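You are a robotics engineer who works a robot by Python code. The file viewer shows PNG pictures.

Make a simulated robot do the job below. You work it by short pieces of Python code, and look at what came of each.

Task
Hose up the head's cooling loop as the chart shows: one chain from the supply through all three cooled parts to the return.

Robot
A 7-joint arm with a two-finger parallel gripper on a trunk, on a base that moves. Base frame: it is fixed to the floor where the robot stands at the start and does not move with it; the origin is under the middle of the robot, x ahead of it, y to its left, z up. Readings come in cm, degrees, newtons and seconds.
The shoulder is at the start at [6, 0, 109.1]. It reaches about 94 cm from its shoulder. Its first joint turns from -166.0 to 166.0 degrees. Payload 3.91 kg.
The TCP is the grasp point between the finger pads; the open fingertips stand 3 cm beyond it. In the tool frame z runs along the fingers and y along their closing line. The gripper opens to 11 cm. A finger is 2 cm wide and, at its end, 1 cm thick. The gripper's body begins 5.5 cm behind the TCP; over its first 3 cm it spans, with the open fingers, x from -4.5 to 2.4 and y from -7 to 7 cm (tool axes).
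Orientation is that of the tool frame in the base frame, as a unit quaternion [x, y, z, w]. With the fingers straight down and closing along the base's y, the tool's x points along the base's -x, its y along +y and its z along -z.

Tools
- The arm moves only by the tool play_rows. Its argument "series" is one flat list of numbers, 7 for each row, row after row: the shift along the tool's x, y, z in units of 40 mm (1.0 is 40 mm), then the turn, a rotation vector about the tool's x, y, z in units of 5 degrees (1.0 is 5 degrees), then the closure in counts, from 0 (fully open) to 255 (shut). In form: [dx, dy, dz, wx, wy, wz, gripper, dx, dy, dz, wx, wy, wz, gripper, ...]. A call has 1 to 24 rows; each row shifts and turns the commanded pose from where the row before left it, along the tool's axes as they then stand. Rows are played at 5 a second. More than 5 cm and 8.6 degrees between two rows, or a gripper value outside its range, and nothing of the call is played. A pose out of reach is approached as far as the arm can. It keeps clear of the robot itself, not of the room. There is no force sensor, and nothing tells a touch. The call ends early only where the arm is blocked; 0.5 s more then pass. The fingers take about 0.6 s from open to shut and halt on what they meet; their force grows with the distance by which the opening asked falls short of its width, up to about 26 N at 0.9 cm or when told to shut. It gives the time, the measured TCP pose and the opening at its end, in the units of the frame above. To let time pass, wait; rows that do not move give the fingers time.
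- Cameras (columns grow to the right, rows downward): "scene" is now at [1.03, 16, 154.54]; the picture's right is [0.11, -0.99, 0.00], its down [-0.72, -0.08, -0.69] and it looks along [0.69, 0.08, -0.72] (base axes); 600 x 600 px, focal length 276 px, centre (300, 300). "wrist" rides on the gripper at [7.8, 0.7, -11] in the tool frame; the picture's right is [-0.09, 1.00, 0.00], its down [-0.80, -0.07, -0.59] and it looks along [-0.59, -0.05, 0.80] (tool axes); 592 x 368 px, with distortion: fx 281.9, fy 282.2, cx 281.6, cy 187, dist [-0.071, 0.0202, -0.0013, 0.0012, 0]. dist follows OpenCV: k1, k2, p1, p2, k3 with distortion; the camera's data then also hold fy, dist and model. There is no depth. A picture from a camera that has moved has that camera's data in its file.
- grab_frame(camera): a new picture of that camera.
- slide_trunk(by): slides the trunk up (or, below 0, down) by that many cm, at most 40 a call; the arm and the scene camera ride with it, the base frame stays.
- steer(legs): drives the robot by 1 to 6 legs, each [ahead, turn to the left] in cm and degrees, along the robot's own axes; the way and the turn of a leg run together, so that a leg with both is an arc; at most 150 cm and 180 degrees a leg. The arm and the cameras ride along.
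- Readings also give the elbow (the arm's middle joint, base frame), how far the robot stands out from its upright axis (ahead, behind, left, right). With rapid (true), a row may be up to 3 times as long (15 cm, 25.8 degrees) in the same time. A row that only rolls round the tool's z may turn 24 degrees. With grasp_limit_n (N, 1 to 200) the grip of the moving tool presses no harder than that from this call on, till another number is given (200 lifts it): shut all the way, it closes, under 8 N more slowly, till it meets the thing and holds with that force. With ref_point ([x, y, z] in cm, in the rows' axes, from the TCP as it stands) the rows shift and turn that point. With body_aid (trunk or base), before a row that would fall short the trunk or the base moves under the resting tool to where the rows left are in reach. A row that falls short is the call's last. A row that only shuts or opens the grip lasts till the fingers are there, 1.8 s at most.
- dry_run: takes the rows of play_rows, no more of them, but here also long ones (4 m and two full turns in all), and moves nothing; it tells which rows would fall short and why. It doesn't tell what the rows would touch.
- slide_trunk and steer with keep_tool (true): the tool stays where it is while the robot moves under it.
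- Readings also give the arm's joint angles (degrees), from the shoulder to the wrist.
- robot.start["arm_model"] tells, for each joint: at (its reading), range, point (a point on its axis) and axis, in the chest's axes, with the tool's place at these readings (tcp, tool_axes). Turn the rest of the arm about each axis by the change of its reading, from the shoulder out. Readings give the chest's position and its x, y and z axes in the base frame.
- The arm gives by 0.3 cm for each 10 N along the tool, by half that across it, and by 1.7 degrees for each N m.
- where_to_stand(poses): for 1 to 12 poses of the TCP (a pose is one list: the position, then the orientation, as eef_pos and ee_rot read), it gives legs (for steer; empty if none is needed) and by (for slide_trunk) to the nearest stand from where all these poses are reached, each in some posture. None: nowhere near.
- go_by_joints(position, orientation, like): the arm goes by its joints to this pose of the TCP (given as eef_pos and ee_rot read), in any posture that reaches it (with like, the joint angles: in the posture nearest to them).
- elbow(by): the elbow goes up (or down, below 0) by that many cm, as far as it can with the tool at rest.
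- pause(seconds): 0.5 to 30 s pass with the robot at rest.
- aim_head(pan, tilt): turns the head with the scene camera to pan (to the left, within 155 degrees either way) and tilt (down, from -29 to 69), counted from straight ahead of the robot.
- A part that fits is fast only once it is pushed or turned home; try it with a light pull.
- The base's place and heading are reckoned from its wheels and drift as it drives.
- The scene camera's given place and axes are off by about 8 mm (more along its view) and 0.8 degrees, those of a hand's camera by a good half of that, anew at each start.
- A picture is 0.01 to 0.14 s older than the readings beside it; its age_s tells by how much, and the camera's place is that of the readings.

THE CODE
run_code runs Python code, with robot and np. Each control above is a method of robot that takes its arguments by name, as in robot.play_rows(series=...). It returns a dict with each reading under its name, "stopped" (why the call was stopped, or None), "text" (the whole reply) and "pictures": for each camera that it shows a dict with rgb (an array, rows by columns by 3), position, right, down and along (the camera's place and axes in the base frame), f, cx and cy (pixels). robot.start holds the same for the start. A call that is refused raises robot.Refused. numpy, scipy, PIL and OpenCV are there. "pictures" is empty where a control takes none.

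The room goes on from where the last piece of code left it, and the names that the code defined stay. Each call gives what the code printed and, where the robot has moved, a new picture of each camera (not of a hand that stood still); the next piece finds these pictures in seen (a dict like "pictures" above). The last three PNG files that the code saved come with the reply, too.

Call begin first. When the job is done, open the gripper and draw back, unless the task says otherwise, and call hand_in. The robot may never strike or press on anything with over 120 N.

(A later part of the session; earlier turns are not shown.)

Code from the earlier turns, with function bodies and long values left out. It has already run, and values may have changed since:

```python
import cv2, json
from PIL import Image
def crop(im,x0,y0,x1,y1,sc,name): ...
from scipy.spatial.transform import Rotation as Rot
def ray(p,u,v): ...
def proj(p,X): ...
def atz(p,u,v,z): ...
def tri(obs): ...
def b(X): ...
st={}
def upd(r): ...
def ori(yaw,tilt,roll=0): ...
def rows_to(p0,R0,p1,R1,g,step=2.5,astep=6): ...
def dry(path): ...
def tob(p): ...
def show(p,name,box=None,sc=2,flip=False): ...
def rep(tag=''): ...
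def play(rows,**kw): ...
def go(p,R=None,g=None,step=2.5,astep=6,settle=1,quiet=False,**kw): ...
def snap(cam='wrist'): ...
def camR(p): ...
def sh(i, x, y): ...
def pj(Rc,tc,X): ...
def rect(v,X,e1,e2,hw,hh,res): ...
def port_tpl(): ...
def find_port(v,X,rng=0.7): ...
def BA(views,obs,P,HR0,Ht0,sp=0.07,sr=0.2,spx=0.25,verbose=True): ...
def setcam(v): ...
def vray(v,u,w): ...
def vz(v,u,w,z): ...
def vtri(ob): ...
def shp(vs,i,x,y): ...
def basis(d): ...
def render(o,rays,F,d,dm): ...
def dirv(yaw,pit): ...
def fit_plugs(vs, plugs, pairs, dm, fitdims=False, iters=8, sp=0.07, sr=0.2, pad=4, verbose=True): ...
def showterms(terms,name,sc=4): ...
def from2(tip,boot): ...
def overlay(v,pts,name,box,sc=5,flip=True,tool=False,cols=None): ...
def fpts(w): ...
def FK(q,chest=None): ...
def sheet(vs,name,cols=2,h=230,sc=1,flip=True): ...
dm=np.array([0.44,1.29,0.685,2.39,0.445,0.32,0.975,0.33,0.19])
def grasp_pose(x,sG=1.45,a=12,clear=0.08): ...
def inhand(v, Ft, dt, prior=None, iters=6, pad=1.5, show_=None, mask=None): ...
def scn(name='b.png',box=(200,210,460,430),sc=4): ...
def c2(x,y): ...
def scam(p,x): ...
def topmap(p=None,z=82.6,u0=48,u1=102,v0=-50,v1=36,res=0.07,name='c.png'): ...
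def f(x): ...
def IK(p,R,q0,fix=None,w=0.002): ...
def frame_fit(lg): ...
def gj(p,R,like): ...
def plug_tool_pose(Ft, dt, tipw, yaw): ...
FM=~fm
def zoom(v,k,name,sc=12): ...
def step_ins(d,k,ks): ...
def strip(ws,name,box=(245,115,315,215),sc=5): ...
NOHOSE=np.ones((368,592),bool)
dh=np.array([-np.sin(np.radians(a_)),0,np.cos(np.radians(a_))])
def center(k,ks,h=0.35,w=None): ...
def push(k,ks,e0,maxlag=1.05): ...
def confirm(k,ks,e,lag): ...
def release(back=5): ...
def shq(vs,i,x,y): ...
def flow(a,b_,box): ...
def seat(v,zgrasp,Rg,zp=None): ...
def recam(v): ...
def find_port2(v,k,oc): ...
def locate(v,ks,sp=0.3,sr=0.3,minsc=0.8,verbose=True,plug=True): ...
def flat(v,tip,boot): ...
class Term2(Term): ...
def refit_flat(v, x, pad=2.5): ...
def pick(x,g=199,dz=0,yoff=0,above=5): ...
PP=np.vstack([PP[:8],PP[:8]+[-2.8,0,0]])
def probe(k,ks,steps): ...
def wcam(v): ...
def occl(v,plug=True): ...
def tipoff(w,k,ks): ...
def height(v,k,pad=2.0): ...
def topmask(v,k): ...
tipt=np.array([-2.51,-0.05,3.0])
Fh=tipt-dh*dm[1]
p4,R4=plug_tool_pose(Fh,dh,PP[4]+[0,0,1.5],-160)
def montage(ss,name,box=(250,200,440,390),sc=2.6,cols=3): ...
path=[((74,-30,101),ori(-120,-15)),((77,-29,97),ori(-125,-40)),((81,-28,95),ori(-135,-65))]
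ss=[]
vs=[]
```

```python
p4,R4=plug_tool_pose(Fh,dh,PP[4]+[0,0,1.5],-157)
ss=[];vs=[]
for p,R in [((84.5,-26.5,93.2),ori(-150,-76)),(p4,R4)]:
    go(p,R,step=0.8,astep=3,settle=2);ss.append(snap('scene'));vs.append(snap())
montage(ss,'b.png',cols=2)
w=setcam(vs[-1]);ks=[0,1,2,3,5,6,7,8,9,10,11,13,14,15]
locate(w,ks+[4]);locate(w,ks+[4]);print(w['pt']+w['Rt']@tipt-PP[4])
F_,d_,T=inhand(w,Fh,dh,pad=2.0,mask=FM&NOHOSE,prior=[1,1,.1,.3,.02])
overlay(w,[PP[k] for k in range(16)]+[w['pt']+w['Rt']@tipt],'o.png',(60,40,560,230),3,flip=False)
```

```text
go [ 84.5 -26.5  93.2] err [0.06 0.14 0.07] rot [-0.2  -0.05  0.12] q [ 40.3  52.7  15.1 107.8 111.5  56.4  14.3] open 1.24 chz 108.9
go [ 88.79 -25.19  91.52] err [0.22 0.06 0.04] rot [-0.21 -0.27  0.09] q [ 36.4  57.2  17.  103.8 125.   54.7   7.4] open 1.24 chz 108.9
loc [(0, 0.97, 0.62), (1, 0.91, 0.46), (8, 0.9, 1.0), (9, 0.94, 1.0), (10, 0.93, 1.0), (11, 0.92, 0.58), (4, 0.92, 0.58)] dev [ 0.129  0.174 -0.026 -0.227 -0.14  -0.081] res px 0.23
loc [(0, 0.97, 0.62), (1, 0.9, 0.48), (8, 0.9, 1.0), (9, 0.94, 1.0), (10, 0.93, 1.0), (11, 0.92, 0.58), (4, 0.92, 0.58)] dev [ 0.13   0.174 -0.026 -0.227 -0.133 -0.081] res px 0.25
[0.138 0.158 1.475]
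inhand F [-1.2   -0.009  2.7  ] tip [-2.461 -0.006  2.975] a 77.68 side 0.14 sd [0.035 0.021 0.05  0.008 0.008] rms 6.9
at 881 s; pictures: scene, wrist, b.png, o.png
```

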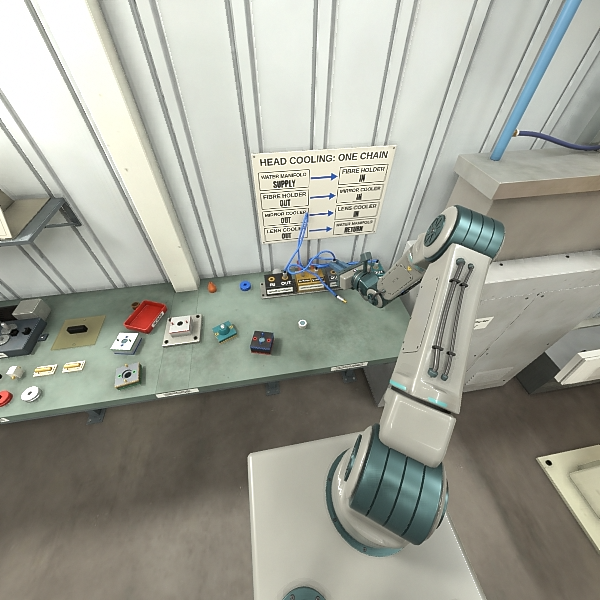

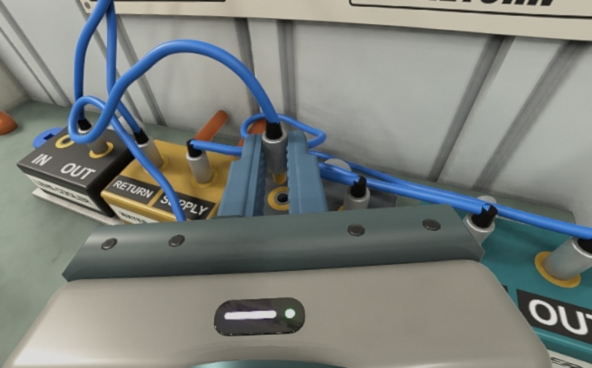

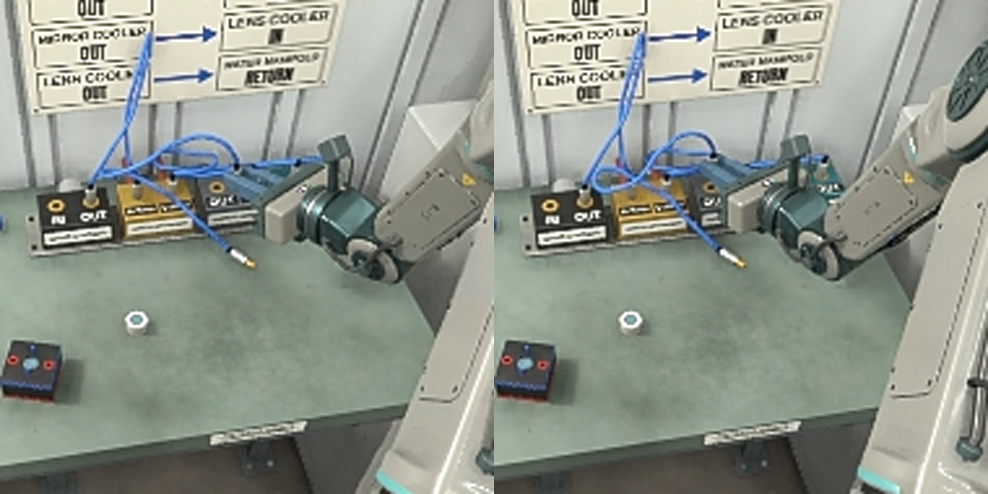

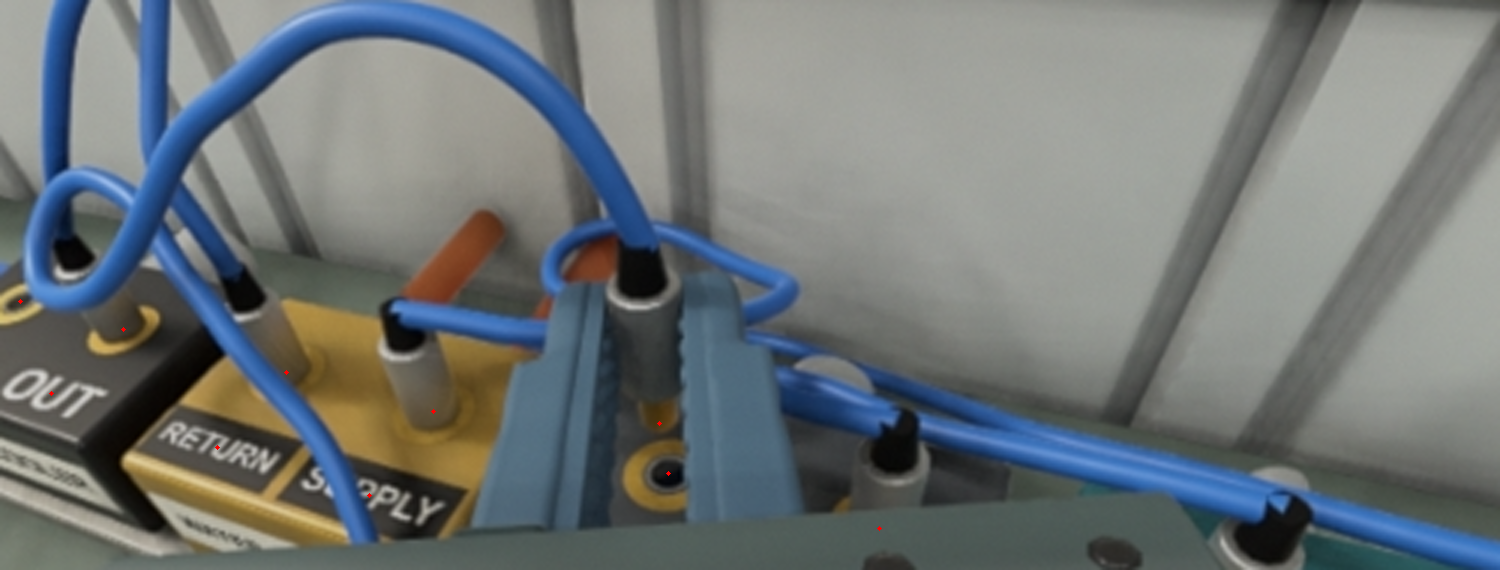

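```python
tipt=np.array([-2.47,-0.02,2.97]);Fh=tipt-dh*dm[1]
ks=[0,1,8,9,10,11,5,6,7,15]
w,e=center(4,ks+[4],0.7,w)
w,e=center(4,ks+[4],0.35,w)
zoom(w,4,'z0.png',8)
ws,e,lag=push(4,ks,e)
zoom(ws[-1],4,'z.png',8);print([o[0] for o in ws[-1]['ob']])
```

```text
centre [ 0.015 -0.075  0.67 ]
centre [-0.084 -0.007  0.373]
tip [-0.019  0.028 -0.122] cmdz -0.22 lag 0.13 1.24
tip [ 0.081  0.05  -0.299] cmdz -0.47 lag 0.20 1.24
tip [ 0.09   0.053 -0.445] cmdz -0.72 lag 0.31 1.24
tip [ 0.069  0.031 -0.525] cmdz -0.97 lag 0.48 1.24
tip [ 0.069  0.034 -0.768] cmdz -1.22 lag 0.48 1.24
tip [ 0.092  0.063 -0.847] cmdz -1.47 lag 0.65 1.24
tip [ 0.071  0.036 -0.845] cmdz -1.72 lag 0.91 1.24
tip [ 0.071  0.04  -0.881] cmdz -1.97 lag 1.12 1.24
[0, 1, 8, 9, 10, 11, 5, 7]
at 889 s; pictures: scene, wrist, z0.png, z.png
```

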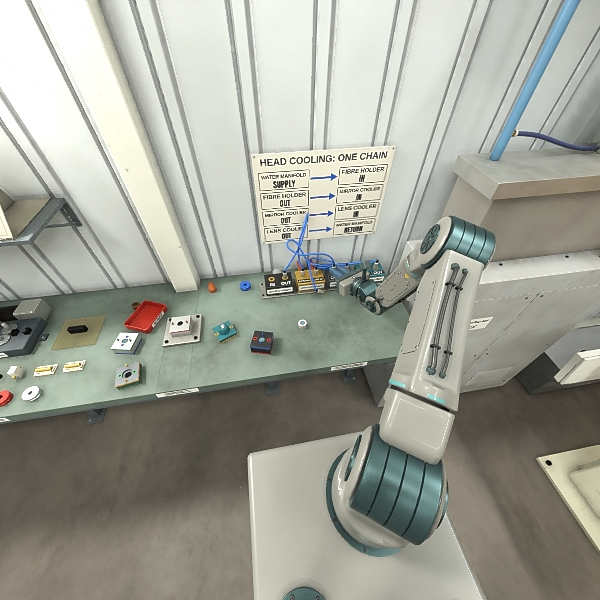

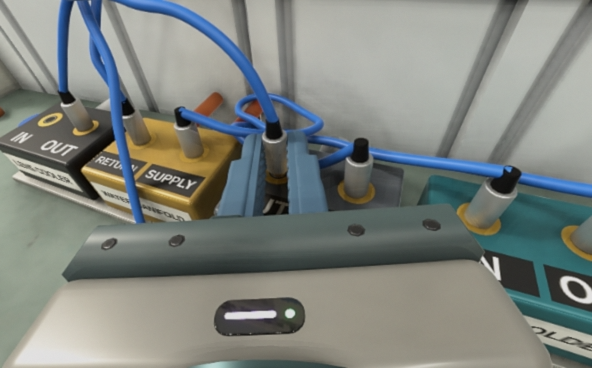

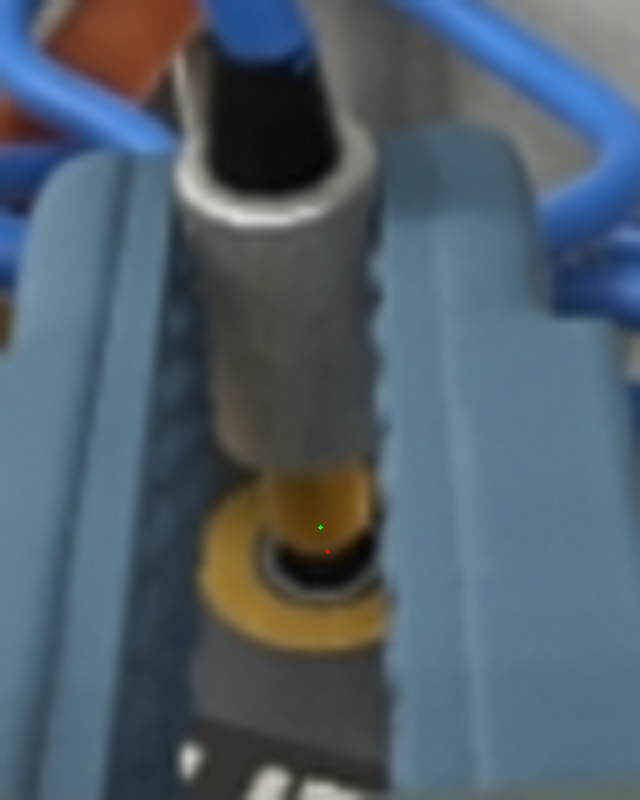

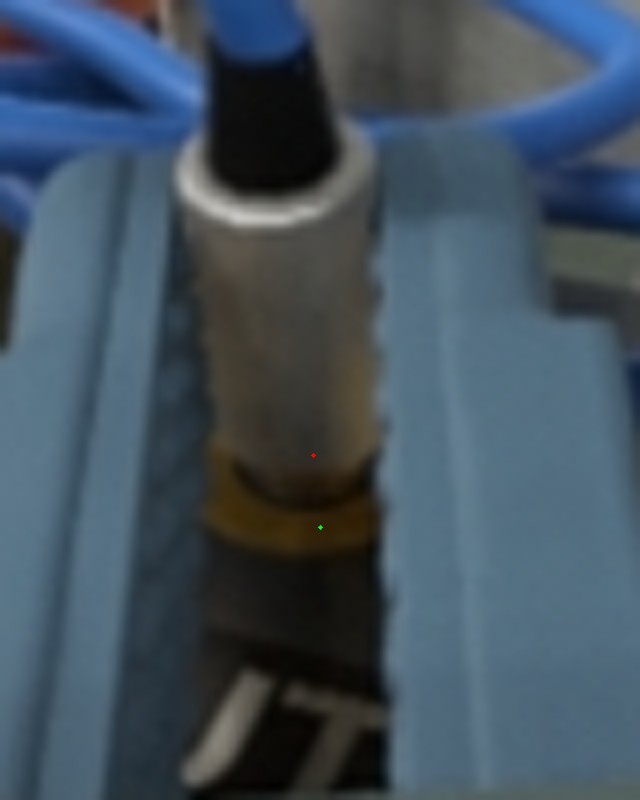

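```python
print(st['p']-st['cp'],np.degrees(Rot.from_matrix(st['R']@st['cR'].T).as_rotvec()),st['q'])
for x in ws: print(np.round(x['pt']-x['cp'],2),np.round(np.degrees(Rot.from_matrix(x['Rt']@x['cR'].T).as_rotvec()),2),np.round(x['tp']-x['cp'],2))
p=scn('b.png',(260,225,400,325),8)
ws2=probe(4,ks,[(0.9,2)])
sheet([w]+ws,'sh.png',cols=3,h=240,flip=False,sc=.9)
```

```text
[ 0.052 -0.089  1.099] [-0.131 -2.058  0.018] [ 36.3  61.5  16.5 102.  125.4  57.7   4.5]
[0.04 0.13 0.09] [-0.35 -0.39 -0.09] [ 0.11 -0.05  0.22]
[0.14 0.14 0.15] [-0.23 -0.53 -0.05] [ 0.16 -0.07  0.28]
[0.15 0.14 0.26] [-0.18 -0.53  0.01] [ 0.08 -0.02  0.42]
[0.12 0.12 0.42] [-0.2  -0.73 -0.03] [ 0.11 -0.04  0.54]
[0.11 0.12 0.42] [-0.19 -0.92 -0.04] [0.14 0.04 0.5 ]
[0.13 0.15 0.59] [-0.17 -0.95 -0.1 ] [0.13 0.05 0.71]
[0.07 0.13 0.82] [-0.2  -1.51 -0.15] [ 0.07 -0.09  0.9 ]
[0.06 0.13 1.02] [-0.14 -1.85 -0.15] [ 0.05 -0.09  1.1 ]
tip [ 0.068  0.034 -0.84 ] cmdz -1.07 meas dz 0.29 108.85
at 891 s; pictures: scene, wrist, b.png, sh.png
```

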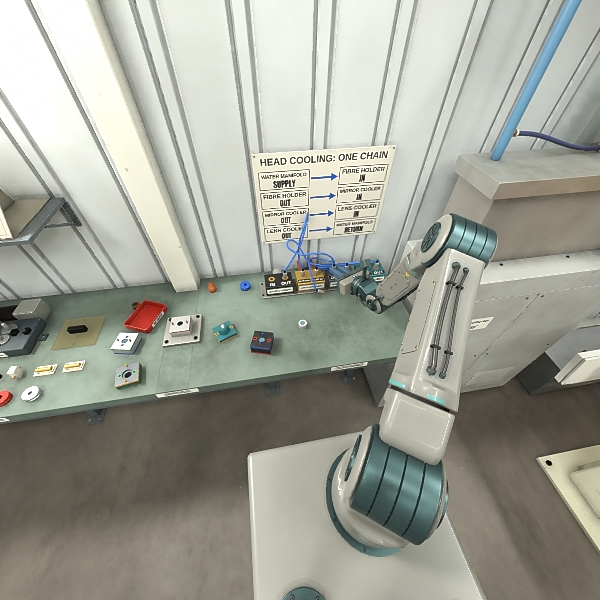

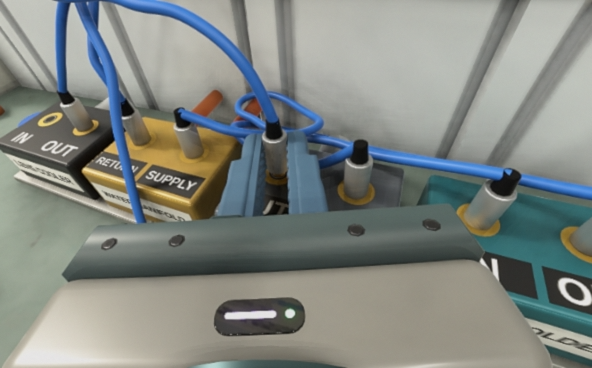

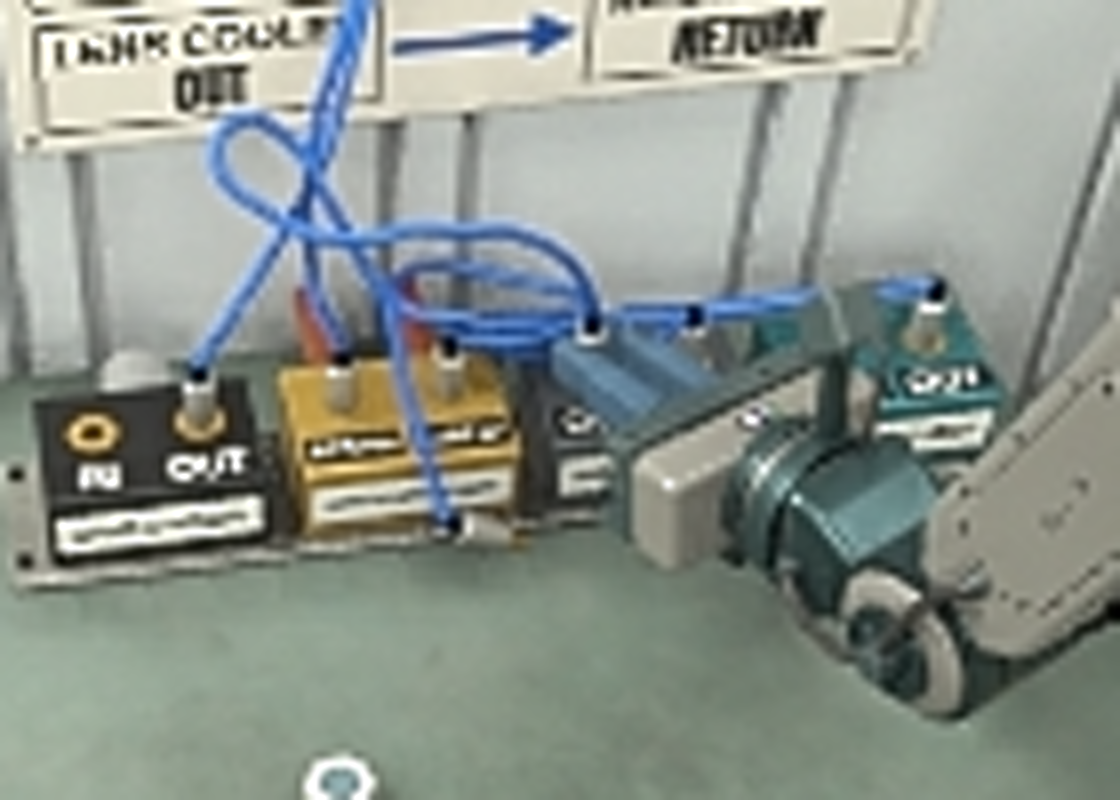

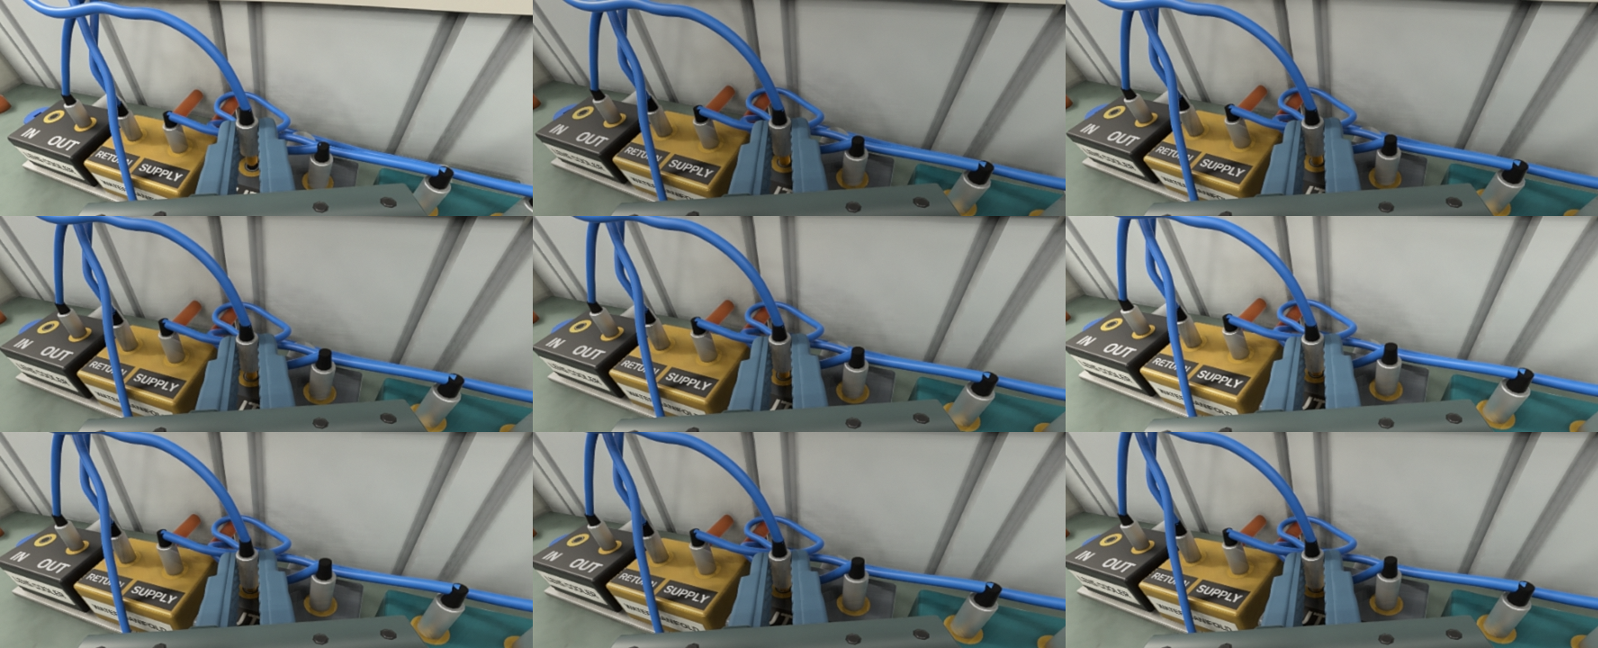

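```python
ims=[cv2.resize(x['rgb'][85:220,200:400],None,fx=3.6,fy=3.6,interpolation=cv2.INTER_CUBIC) for x in [w,ws[2],ws[-1],ws2[-1]]]
Image.fromarray(np.vstack([np.hstack(ims[:2]),np.hstack(ims[2:])])).save('z.png')
for x in [ws[-1],ws2[-1]]:
    print(height(x,4),x['Rt']@dh)
```

```text
[ 0.082 -0.001] [ 0.032 -0.002 -0.999]
[-0.122 -0.053] [ 0.011 -0.005 -1.   ]
at 891 s; pictures: z.png
```

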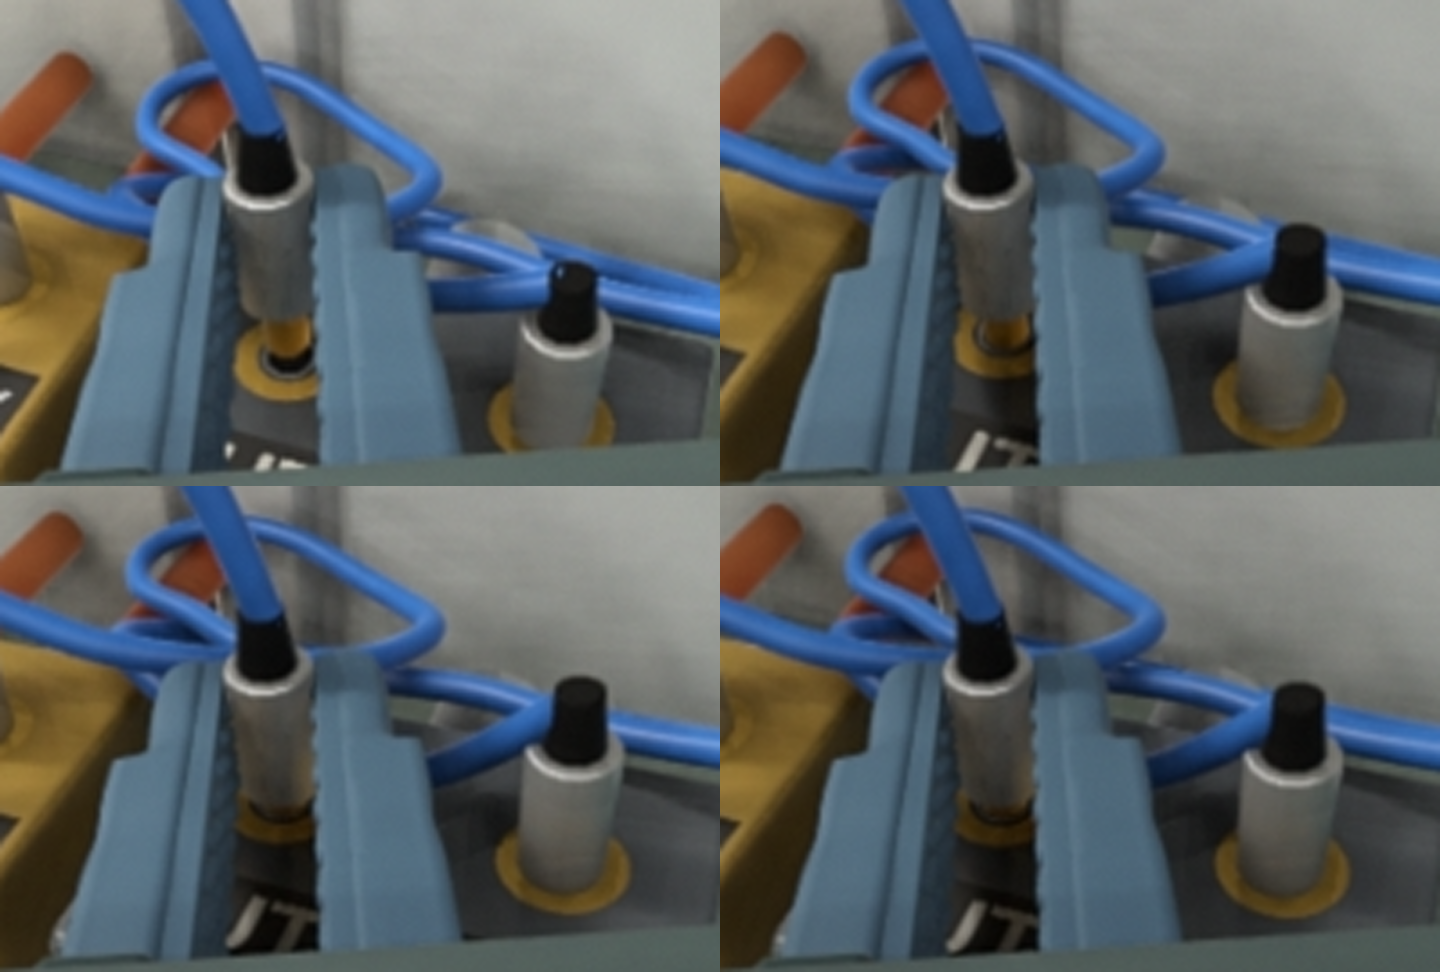

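```python
ws=probe(4,ks,[(0.5,1),(0.5,1),(0.5,2),(0.2,2)])
ah=st['cR'][:,2].copy();ah[2]=0;ah/=np.linalg.norm(ah)
go(st['cp']-ah*3.0,step=.6,settle=4)
w=setcam(snap());e=tipoff(w,4,ks+[4]);print(e)
ims=[cv2.resize(x['rgb'][65:220,190:400],None,fx=3.4,fy=3.4,interpolation=cv2.INTER_CUBIC) for x in [ws[-1],w]]
Image.fromarray(np.hstack(ims)).save('z.png')
```

```text
tip [ 0.064  0.03  -0.654] cmdz -0.57 meas dz -0.14 108.85
tip [ 0.063  0.038 -0.053] cmdz -0.07 meas dz 0.05 108.86
tip [0.099 0.082 0.335] cmdz 0.43 meas dz 0.05 108.86
tip [0.119 0.185 0.519] cmdz 0.63 meas dz -0.00 108.86
go [ 85.95 -26.4   90.61] err [ 0.15 -0.05  0.06] rot [-0.3  -0.18  0.05] q [ 38.8  56.9  15.8 107.7 123.4  57.9   5.7] open 1.24 chz 108.86
[-2.746 -1.204  0.621]
at 896 s; pictures: scene, wrist, z.png
```

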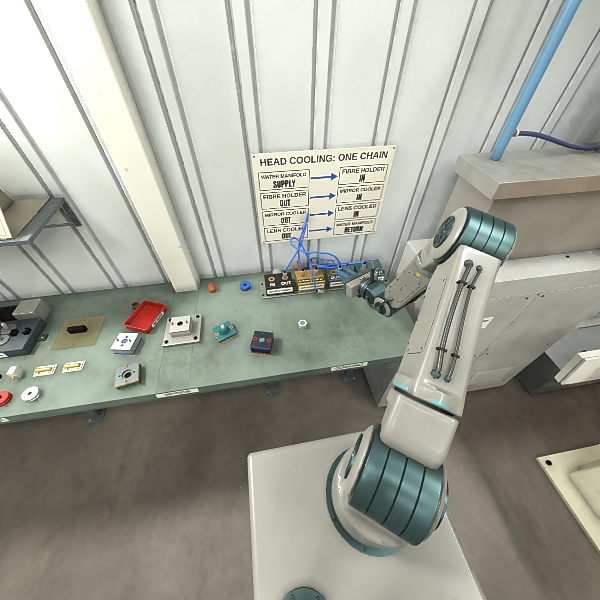

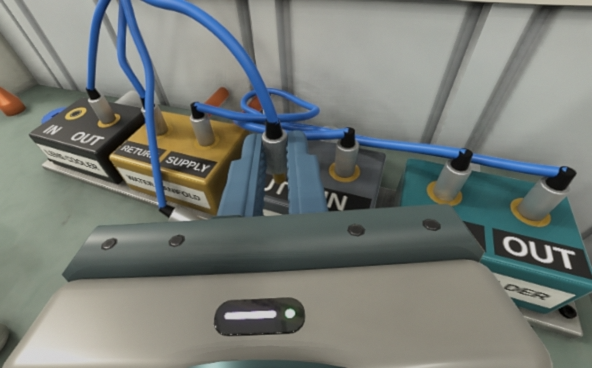

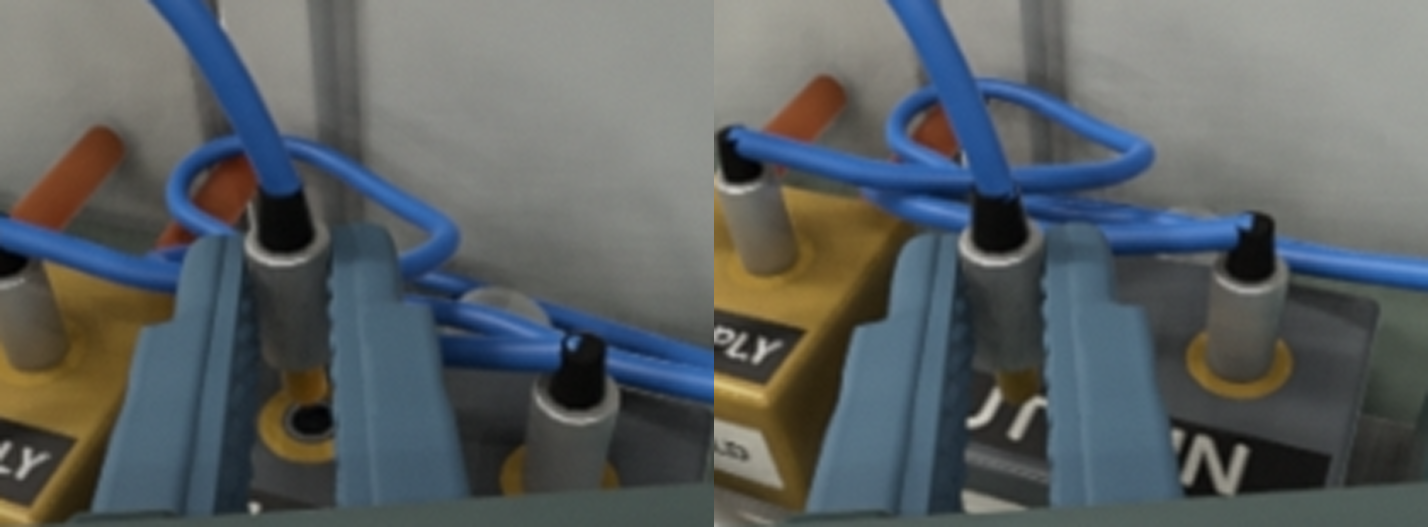

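```python
wA=w;pA=st['cp'].copy()
go(pA+[0,0,4.5]+ah*1.0,step=1,settle=3)
wB=setcam(snap());tipoff(wB,4,ks+[4]);print([o[0] for o in wB['ob']])
go(pA-ah*3+[0,0,0.5],step=1,settle=3)
wC=setcam(snap());tipoff(wC,4,ks+[4,12,13,14]);print([o[0] for o in wC['ob']])
ims=[cv2.resize(x['rgb'][60:220,200:400],None,fx=3.4,fy=3.4,interpolation=cv2.INTER_CUBIC) for x in [wB,wC]]
Image.fromarray(np.hstack(ims)).save('z.png')
for x in (wA,wB,wC):print(x['tc'])
```

```text
go [ 86.87 -26.01  95.11] err [0.08 0.06 0.01] rot [-0.3  -0.18  0.05] q [ 38.6  51.4  17.  108.6 123.3  54.9   9.6] open 1.24 chz 108.86
[0, 1, 8, 9, 10, 11, 4]
go [ 83.19 -27.57  91.11] err [0.29 0.07 0.18] rot [-0.28 -0.18  0.2 ] q [ 41.1  54.9  15.  111.8 121.8  60.1   5.1] open 1.24 chz 108.86
[0, 1, 8, 9, 10, 11, 5, 6, 7, 15, 13, 14]
[ 77.221 -31.08  100.767]
[ 78.187 -30.678 105.114]
[ 74.568 -32.133 101.344]
at 900 s; pictures: scene, wrist, z.png
```

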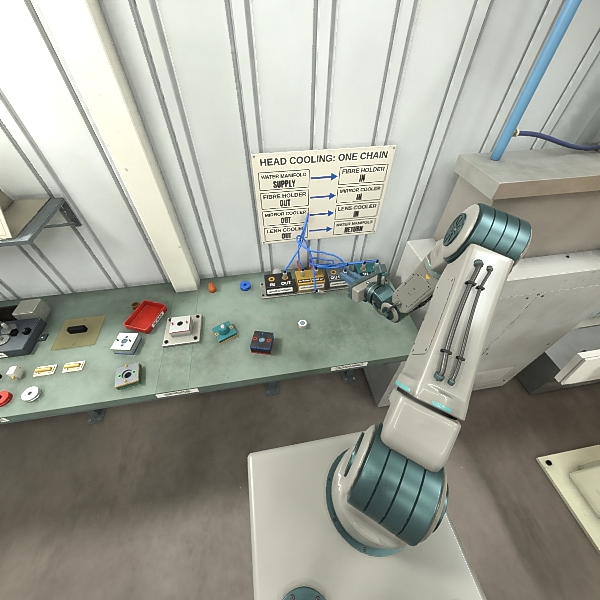

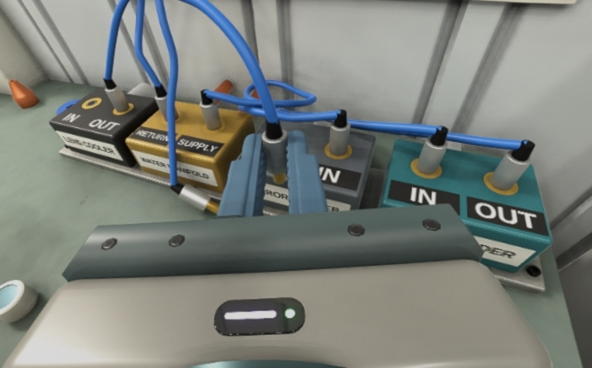

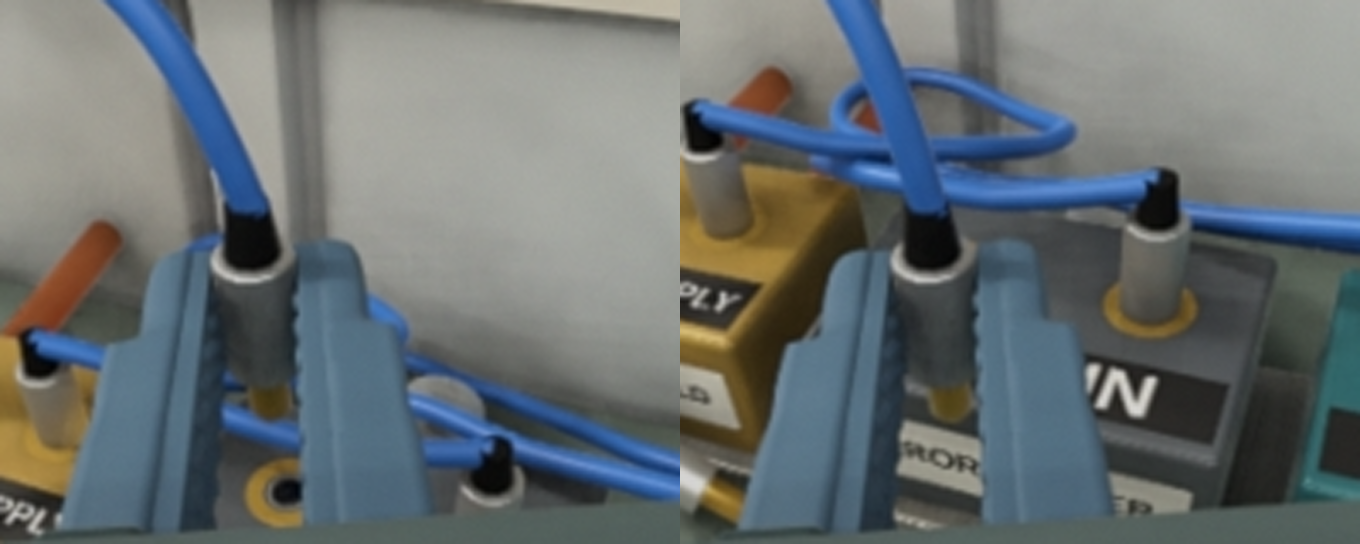

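```python
cx=np.array([250,261.8,282,294,317.6,335.3]);cy=np.array([110.6,113.2,116,116.8,116.5,114.7])
for q in [(267,183),(275,185.5),(285.3,188.2),(329.4,193)]:
    best=min(((abs(np.interp(uv[0],cx,cy)-uv[1]),P) for z in np.arange(86.5,91,.02) for P in [vz(wB,*q,z)] for uv in [pj(wC['Rc'],wC['tc'],P)[0]]),key=lambda t:t[0])
    print(q,best[1]-PP[4],best[0])
print(PP[4],PP[5]-PP[4])
```

```text
(267, 183) [-0.031  1.27   2.174] 0.012027006012061747
(275, 185.5) [-0.193  0.511  2.314] 0.027976671274046794
(285.3, 188.2) [-0.271 -0.368  2.394] 0.009142525244740796
(329.4, 193) [-0.189 -3.698  2.954] 0.05155954045991962
[ 90.995 -24.197  86.946] [-0.011 -4.77  -0.007]
at 900 s; pictures: none, as the robot has not moved
```

```python
dev=wA['pt']-wA['cp']
p4,R4=plug_tool_pose(Fh,dh,PP[4]+[0,0,0.35],-172)
ah=R4[:,2].copy();ah[2]=0;ah/=np.linalg.norm(ah)
go(p4-dev-ah*3.5+[0,0,.3],R4,step=.8,astep=3,settle=2)
w=setcam(snap());e=tipoff(w,4,ks+[4]);print(e)
go(st['cp']+[0,0,0.3-e[2]],step=.3,settle=1,quiet=True)
vs=[]
for d in (2.0,1.5,1.2,1.0):
    go(st['cp']+ah*d,step=.5,settle=1,quiet=True);x=setcam(snap());print(tipoff(x,4,ks));vs.append(x)
go(st['cp']-ah*2.2,step=.5,settle=2,quiet=True);w=setcam(snap());print(tipoff(w,4,ks+[4]));vs.append(w)
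ims=[cv2.resize(x['rgb'][70:220,190:400],None,fx=2.4,fy=2.4,interpolation=cv2.INTER_CUBIC) for x in vs]
ims.append(np.zeros_like(ims[0]))
Image.fromarray(np.vstack([np.hstack(ims[:3]),np.hstack(ims[3:])])).save('z.png')
```

```text
go [ 85.07 -25.1   90.65] err [ 0.23  0.06 -0.01] rot [-0.14 -0.51  0.1 ] q [ 34.5  55.3  17.6 116.3 149.7  62.7  -8. ] open 1.24 chz 108.86
[-3.343 -0.392  0.618]
[-1.44  -0.174  0.384]
[0.075 0.053 0.434]
[1.288 0.041 0.257]
[2.126 0.157 0.347]
[0.239 0.25  0.185]
at 908 s; pictures: scene, wrist, z.png
```

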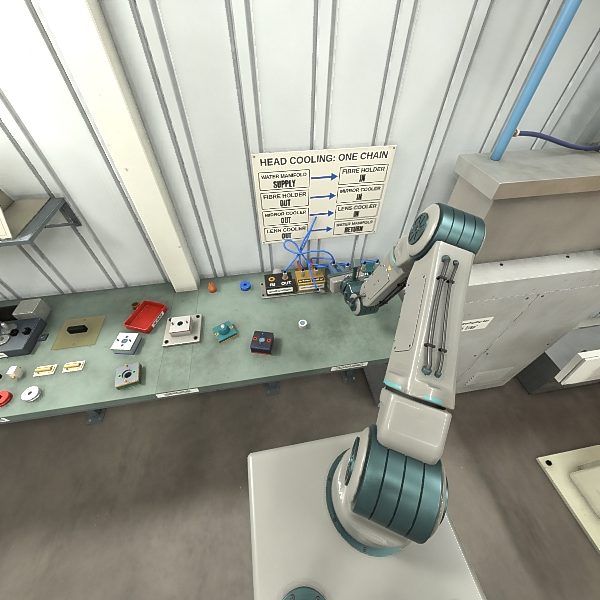

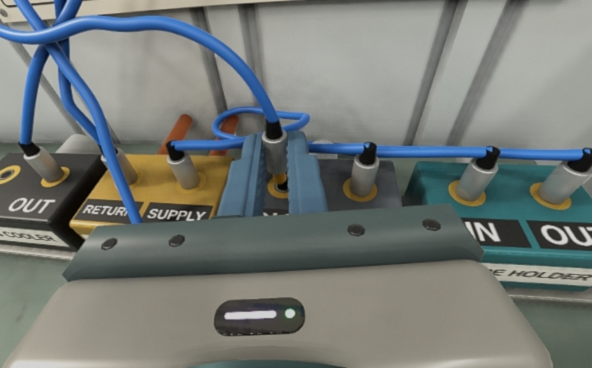

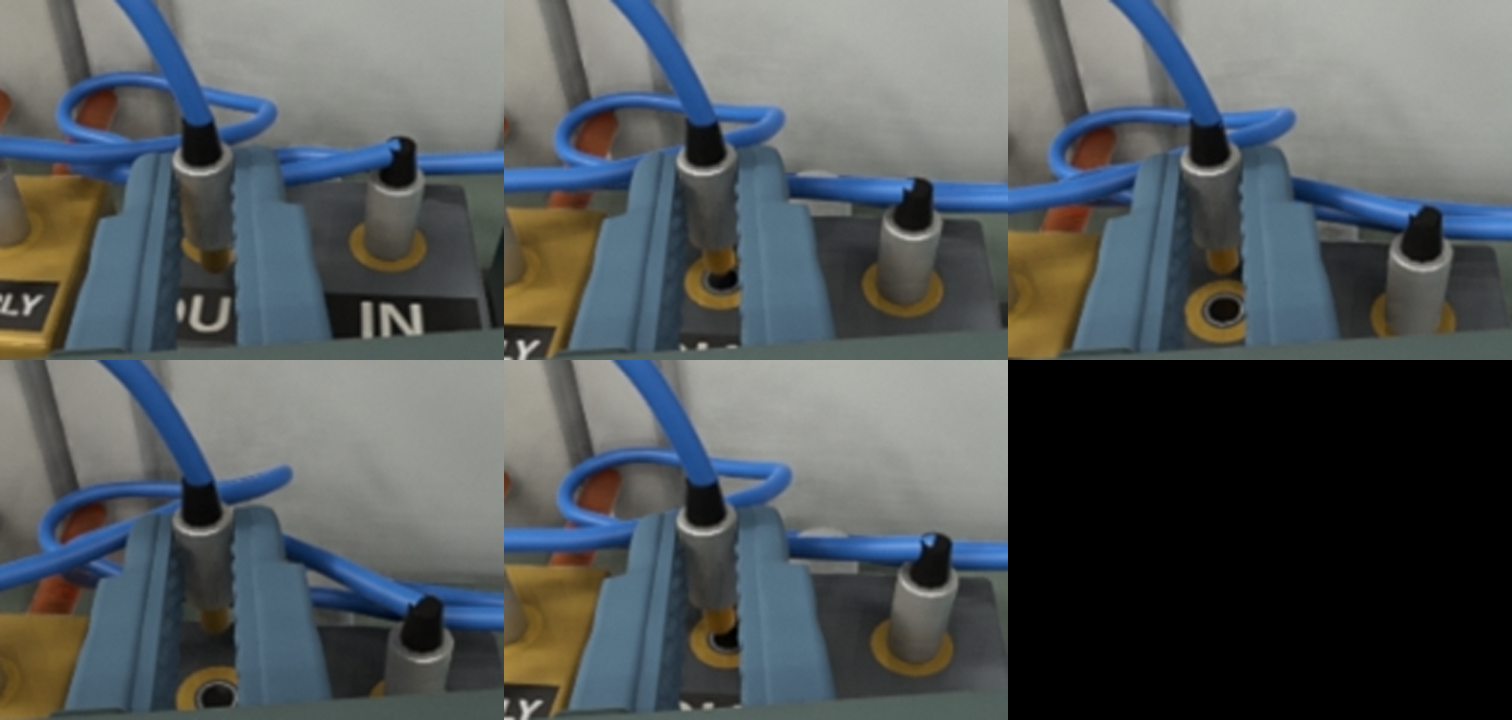

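```python
tipt=np.array([-2.41,-0.015,2.89]);Fh=tipt-dh*dm[1]
ks=[1,9,10,11,5,6,7,14,15]
w,e=center(4,ks+[4],0.35,w)
if np.hypot(e[0],e[1])>0.1: w,e=center(4,ks+[4],0.35,w)
ws,e,lag=push(4,ks,e)
ims=[cv2.resize(x['rgb'][85:220,200:400],None,fx=3.6,fy=3.6,interpolation=cv2.INTER_CUBIC) for x in [w,ws[2],ws[-2],ws[-1]]]
Image.fromarray(np.vstack([np.hstack(ims[:2]),np.hstack(ims[2:])])).save('z.png')
```

```text
centre [-0.08  -0.057  0.333]
tip [-0.015 -0.145 -0.097] cmdz -0.06 lag 0.15 1.24
tip [-0.014 -0.012 -0.211] cmdz -0.31 lag 0.29 1.24
tip [-0.017 -0.004 -0.411] cmdz -0.56 lag 0.34 1.24
tip [-0.015 -0.004 -0.68 ] cmdz -0.81 lag 0.32 1.24
tip [-0.017 -0.003 -0.74 ] cmdz -1.06 lag 0.51 1.24
tip [-0.016 -0.002 -0.802] cmdz -1.31 lag 0.70 1.24
tip [-0.016 -0.003 -0.89 ] cmdz -1.56 lag 0.86 1.24
tip [-0.016 -0.003 -1.258] cmdz -1.81 lag 0.74 1.24
at 915 s; pictures: scene, wrist, z.png
```

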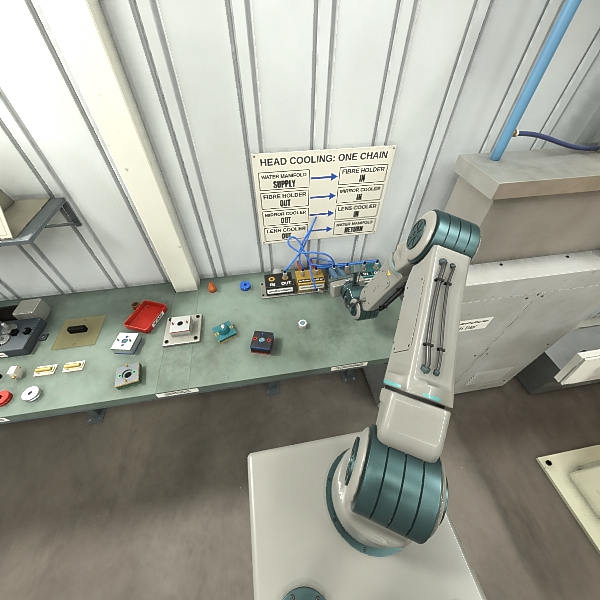

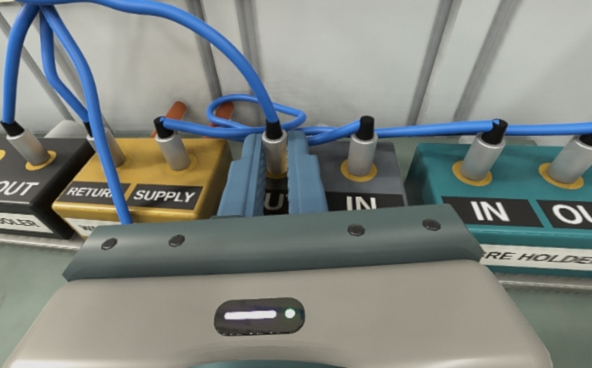

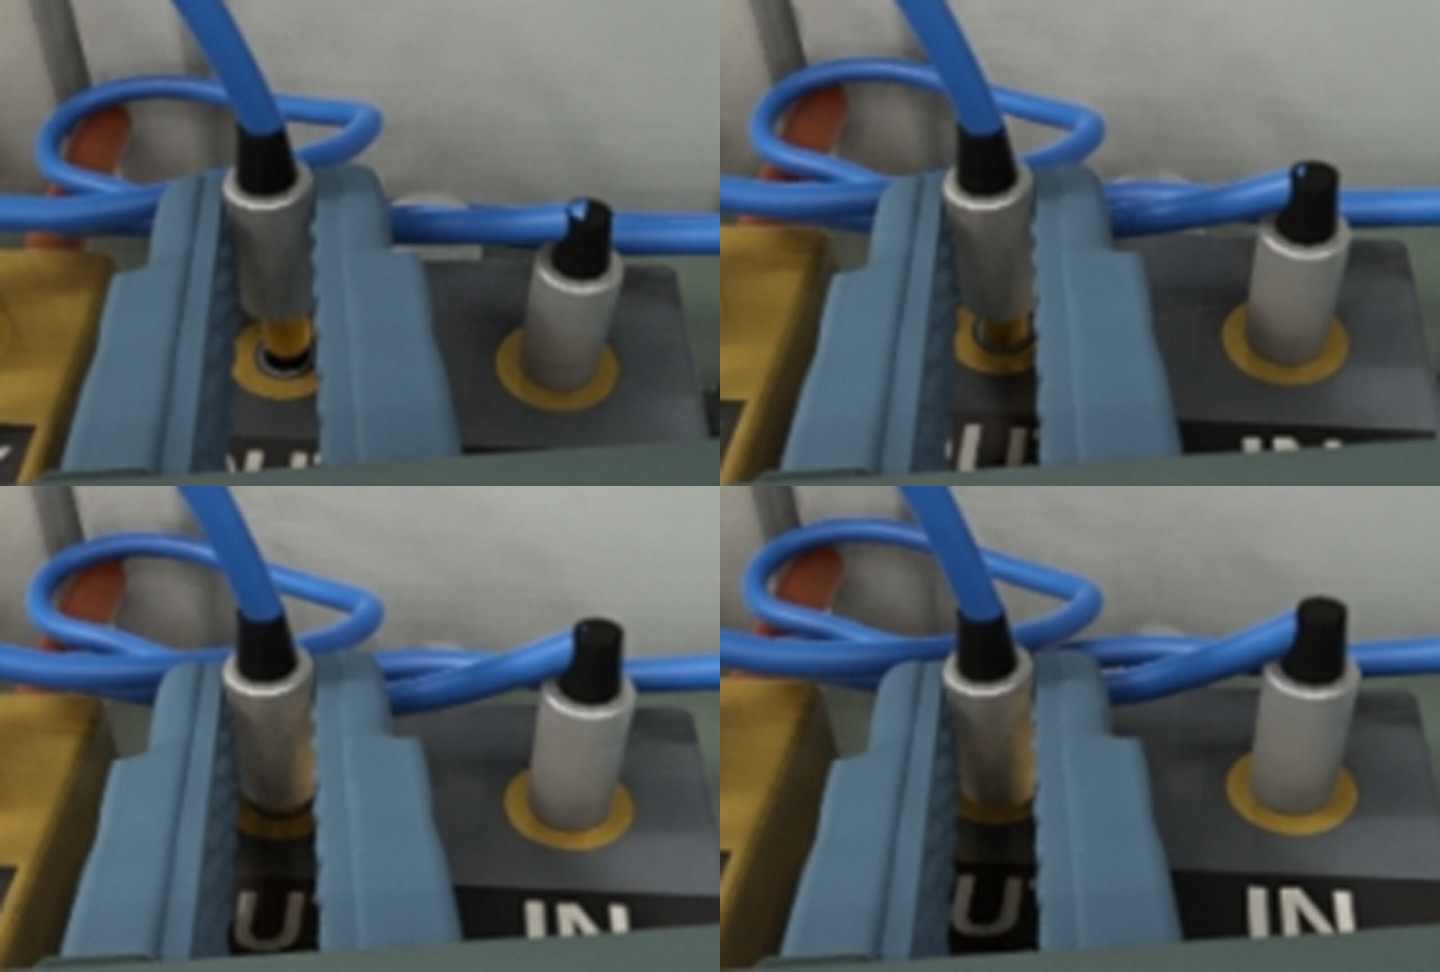

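```python
ws=probe(4,ks,[(-0.15,2),(0.8,2)])
d0=tipoff(ws[0],4,ks)[2]
FILLED=[1,2,3,4,5,6,7]
go(st['cp'],g=205,settle=3,quiet=True)
go(st['cp']+[0,0,0.4],step=.25,settle=2,quiet=True)
go(st['cp'],g=255,settle=4,quiet=True)
w=setcam(snap());e1=tipoff(w,4,ks);print('regripped',e1,st['open'])
tipt=tipt+dh*(e1[2]-d0)
ws=probe(4,ks,[(-0.3,2),(-0.3,2),(-0.25,3),(0.8,2),(0.2,2),(0.15,2),(-0.4,2)])
zoom(ws[-1],4,'z.png',8)
```

```text
tip [-0.013 -0.005 -1.295] cmdz -1.96 meas dz 0.84 108.84
tip [-0.018 -0.004 -1.286] cmdz -1.16 meas dz 0.09 108.88
regripped [-0.096 -0.042 -0.675] 1.27
tip [-0.096 -0.038 -1.307] cmdz -1.68 meas dz 0.43 108.84
tip [-0.093 -0.031 -1.319] cmdz -1.98 meas dz 0.70 108.84
tip [-0.057 -0.02  -1.353] cmdz -2.23 meas dz 0.86 108.86
tip [-0.07 -0.02 -1.34] cmdz -1.43 meas dz 0.11 108.78
tip [-0.07  -0.02  -1.332] cmdz -1.23 meas dz 0.06 108.79
tip [-0.071 -0.02  -1.322] cmdz -1.08 meas dz -0.08 108.78
tip [-0.072 -0.02  -1.33 ] cmdz -1.48 meas dz 0.31 108.8
at 927 s; pictures: scene, wrist, z.png
```

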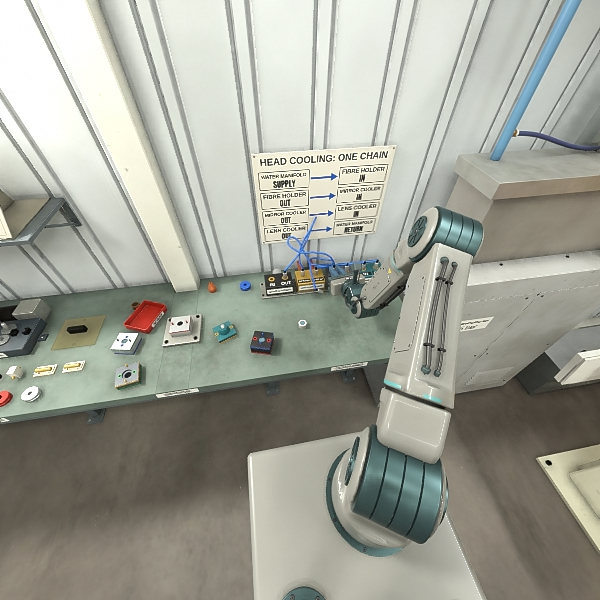

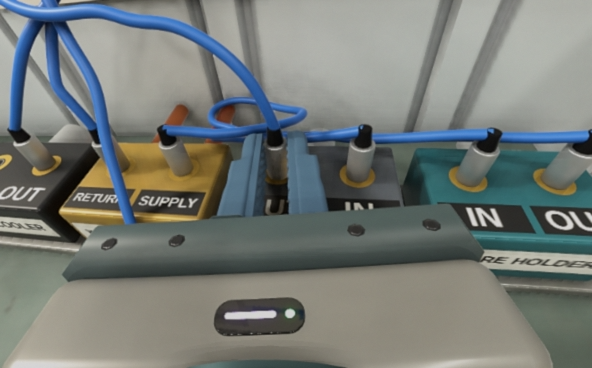

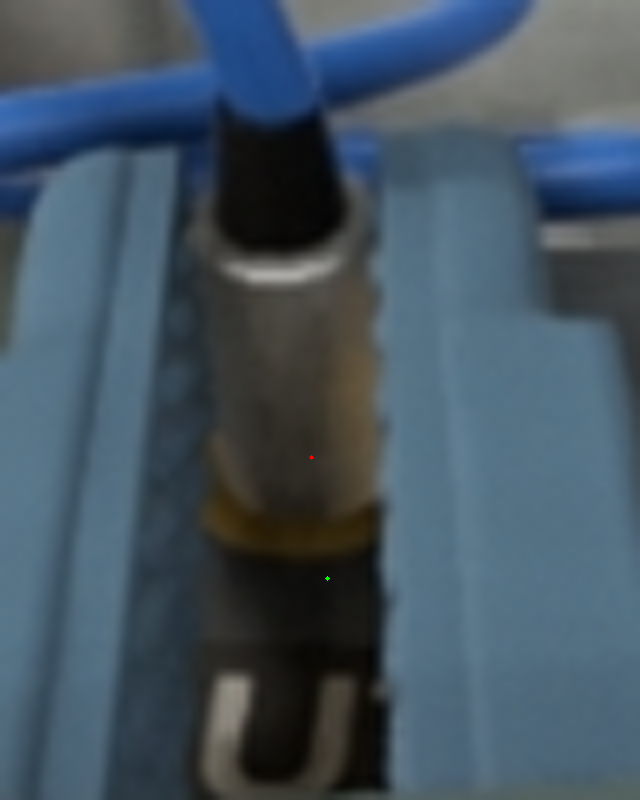

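```python
ws=probe(4,ks,[(0.4,2),(0.17,2),(-0.8,2),(0.4,2)])
release(5)
go(st['cp']+[-2,0,6],step=1)
w=setcam(snap());show(w,'w.png',None,2)
p=scn('b.png',(240,200,400,340),7)
```

```text
tip [-0.069 -0.019 -1.313] cmdz -1.08 meas dz -0.07 108.78
tip [-0.07  -0.02  -1.302] cmdz -0.91 meas dz -0.22 108.91
tip [-0.072 -0.02  -1.323] cmdz -1.71 meas dz 0.54 108.84
tip [-0.073 -0.019 -1.313] cmdz -1.31 meas dz 0.16 108.79
go [ 81.59 -25.48  96.75] err [0.15 0.06 0.11] rot [-0.19 -0.51  0.35] q [ 37.6  44.1  18.2 125.2 148.4  61.6  -4.8] open 2.72 chz 108.77
at 937 s; pictures: scene, wrist, w.png, b.png
```

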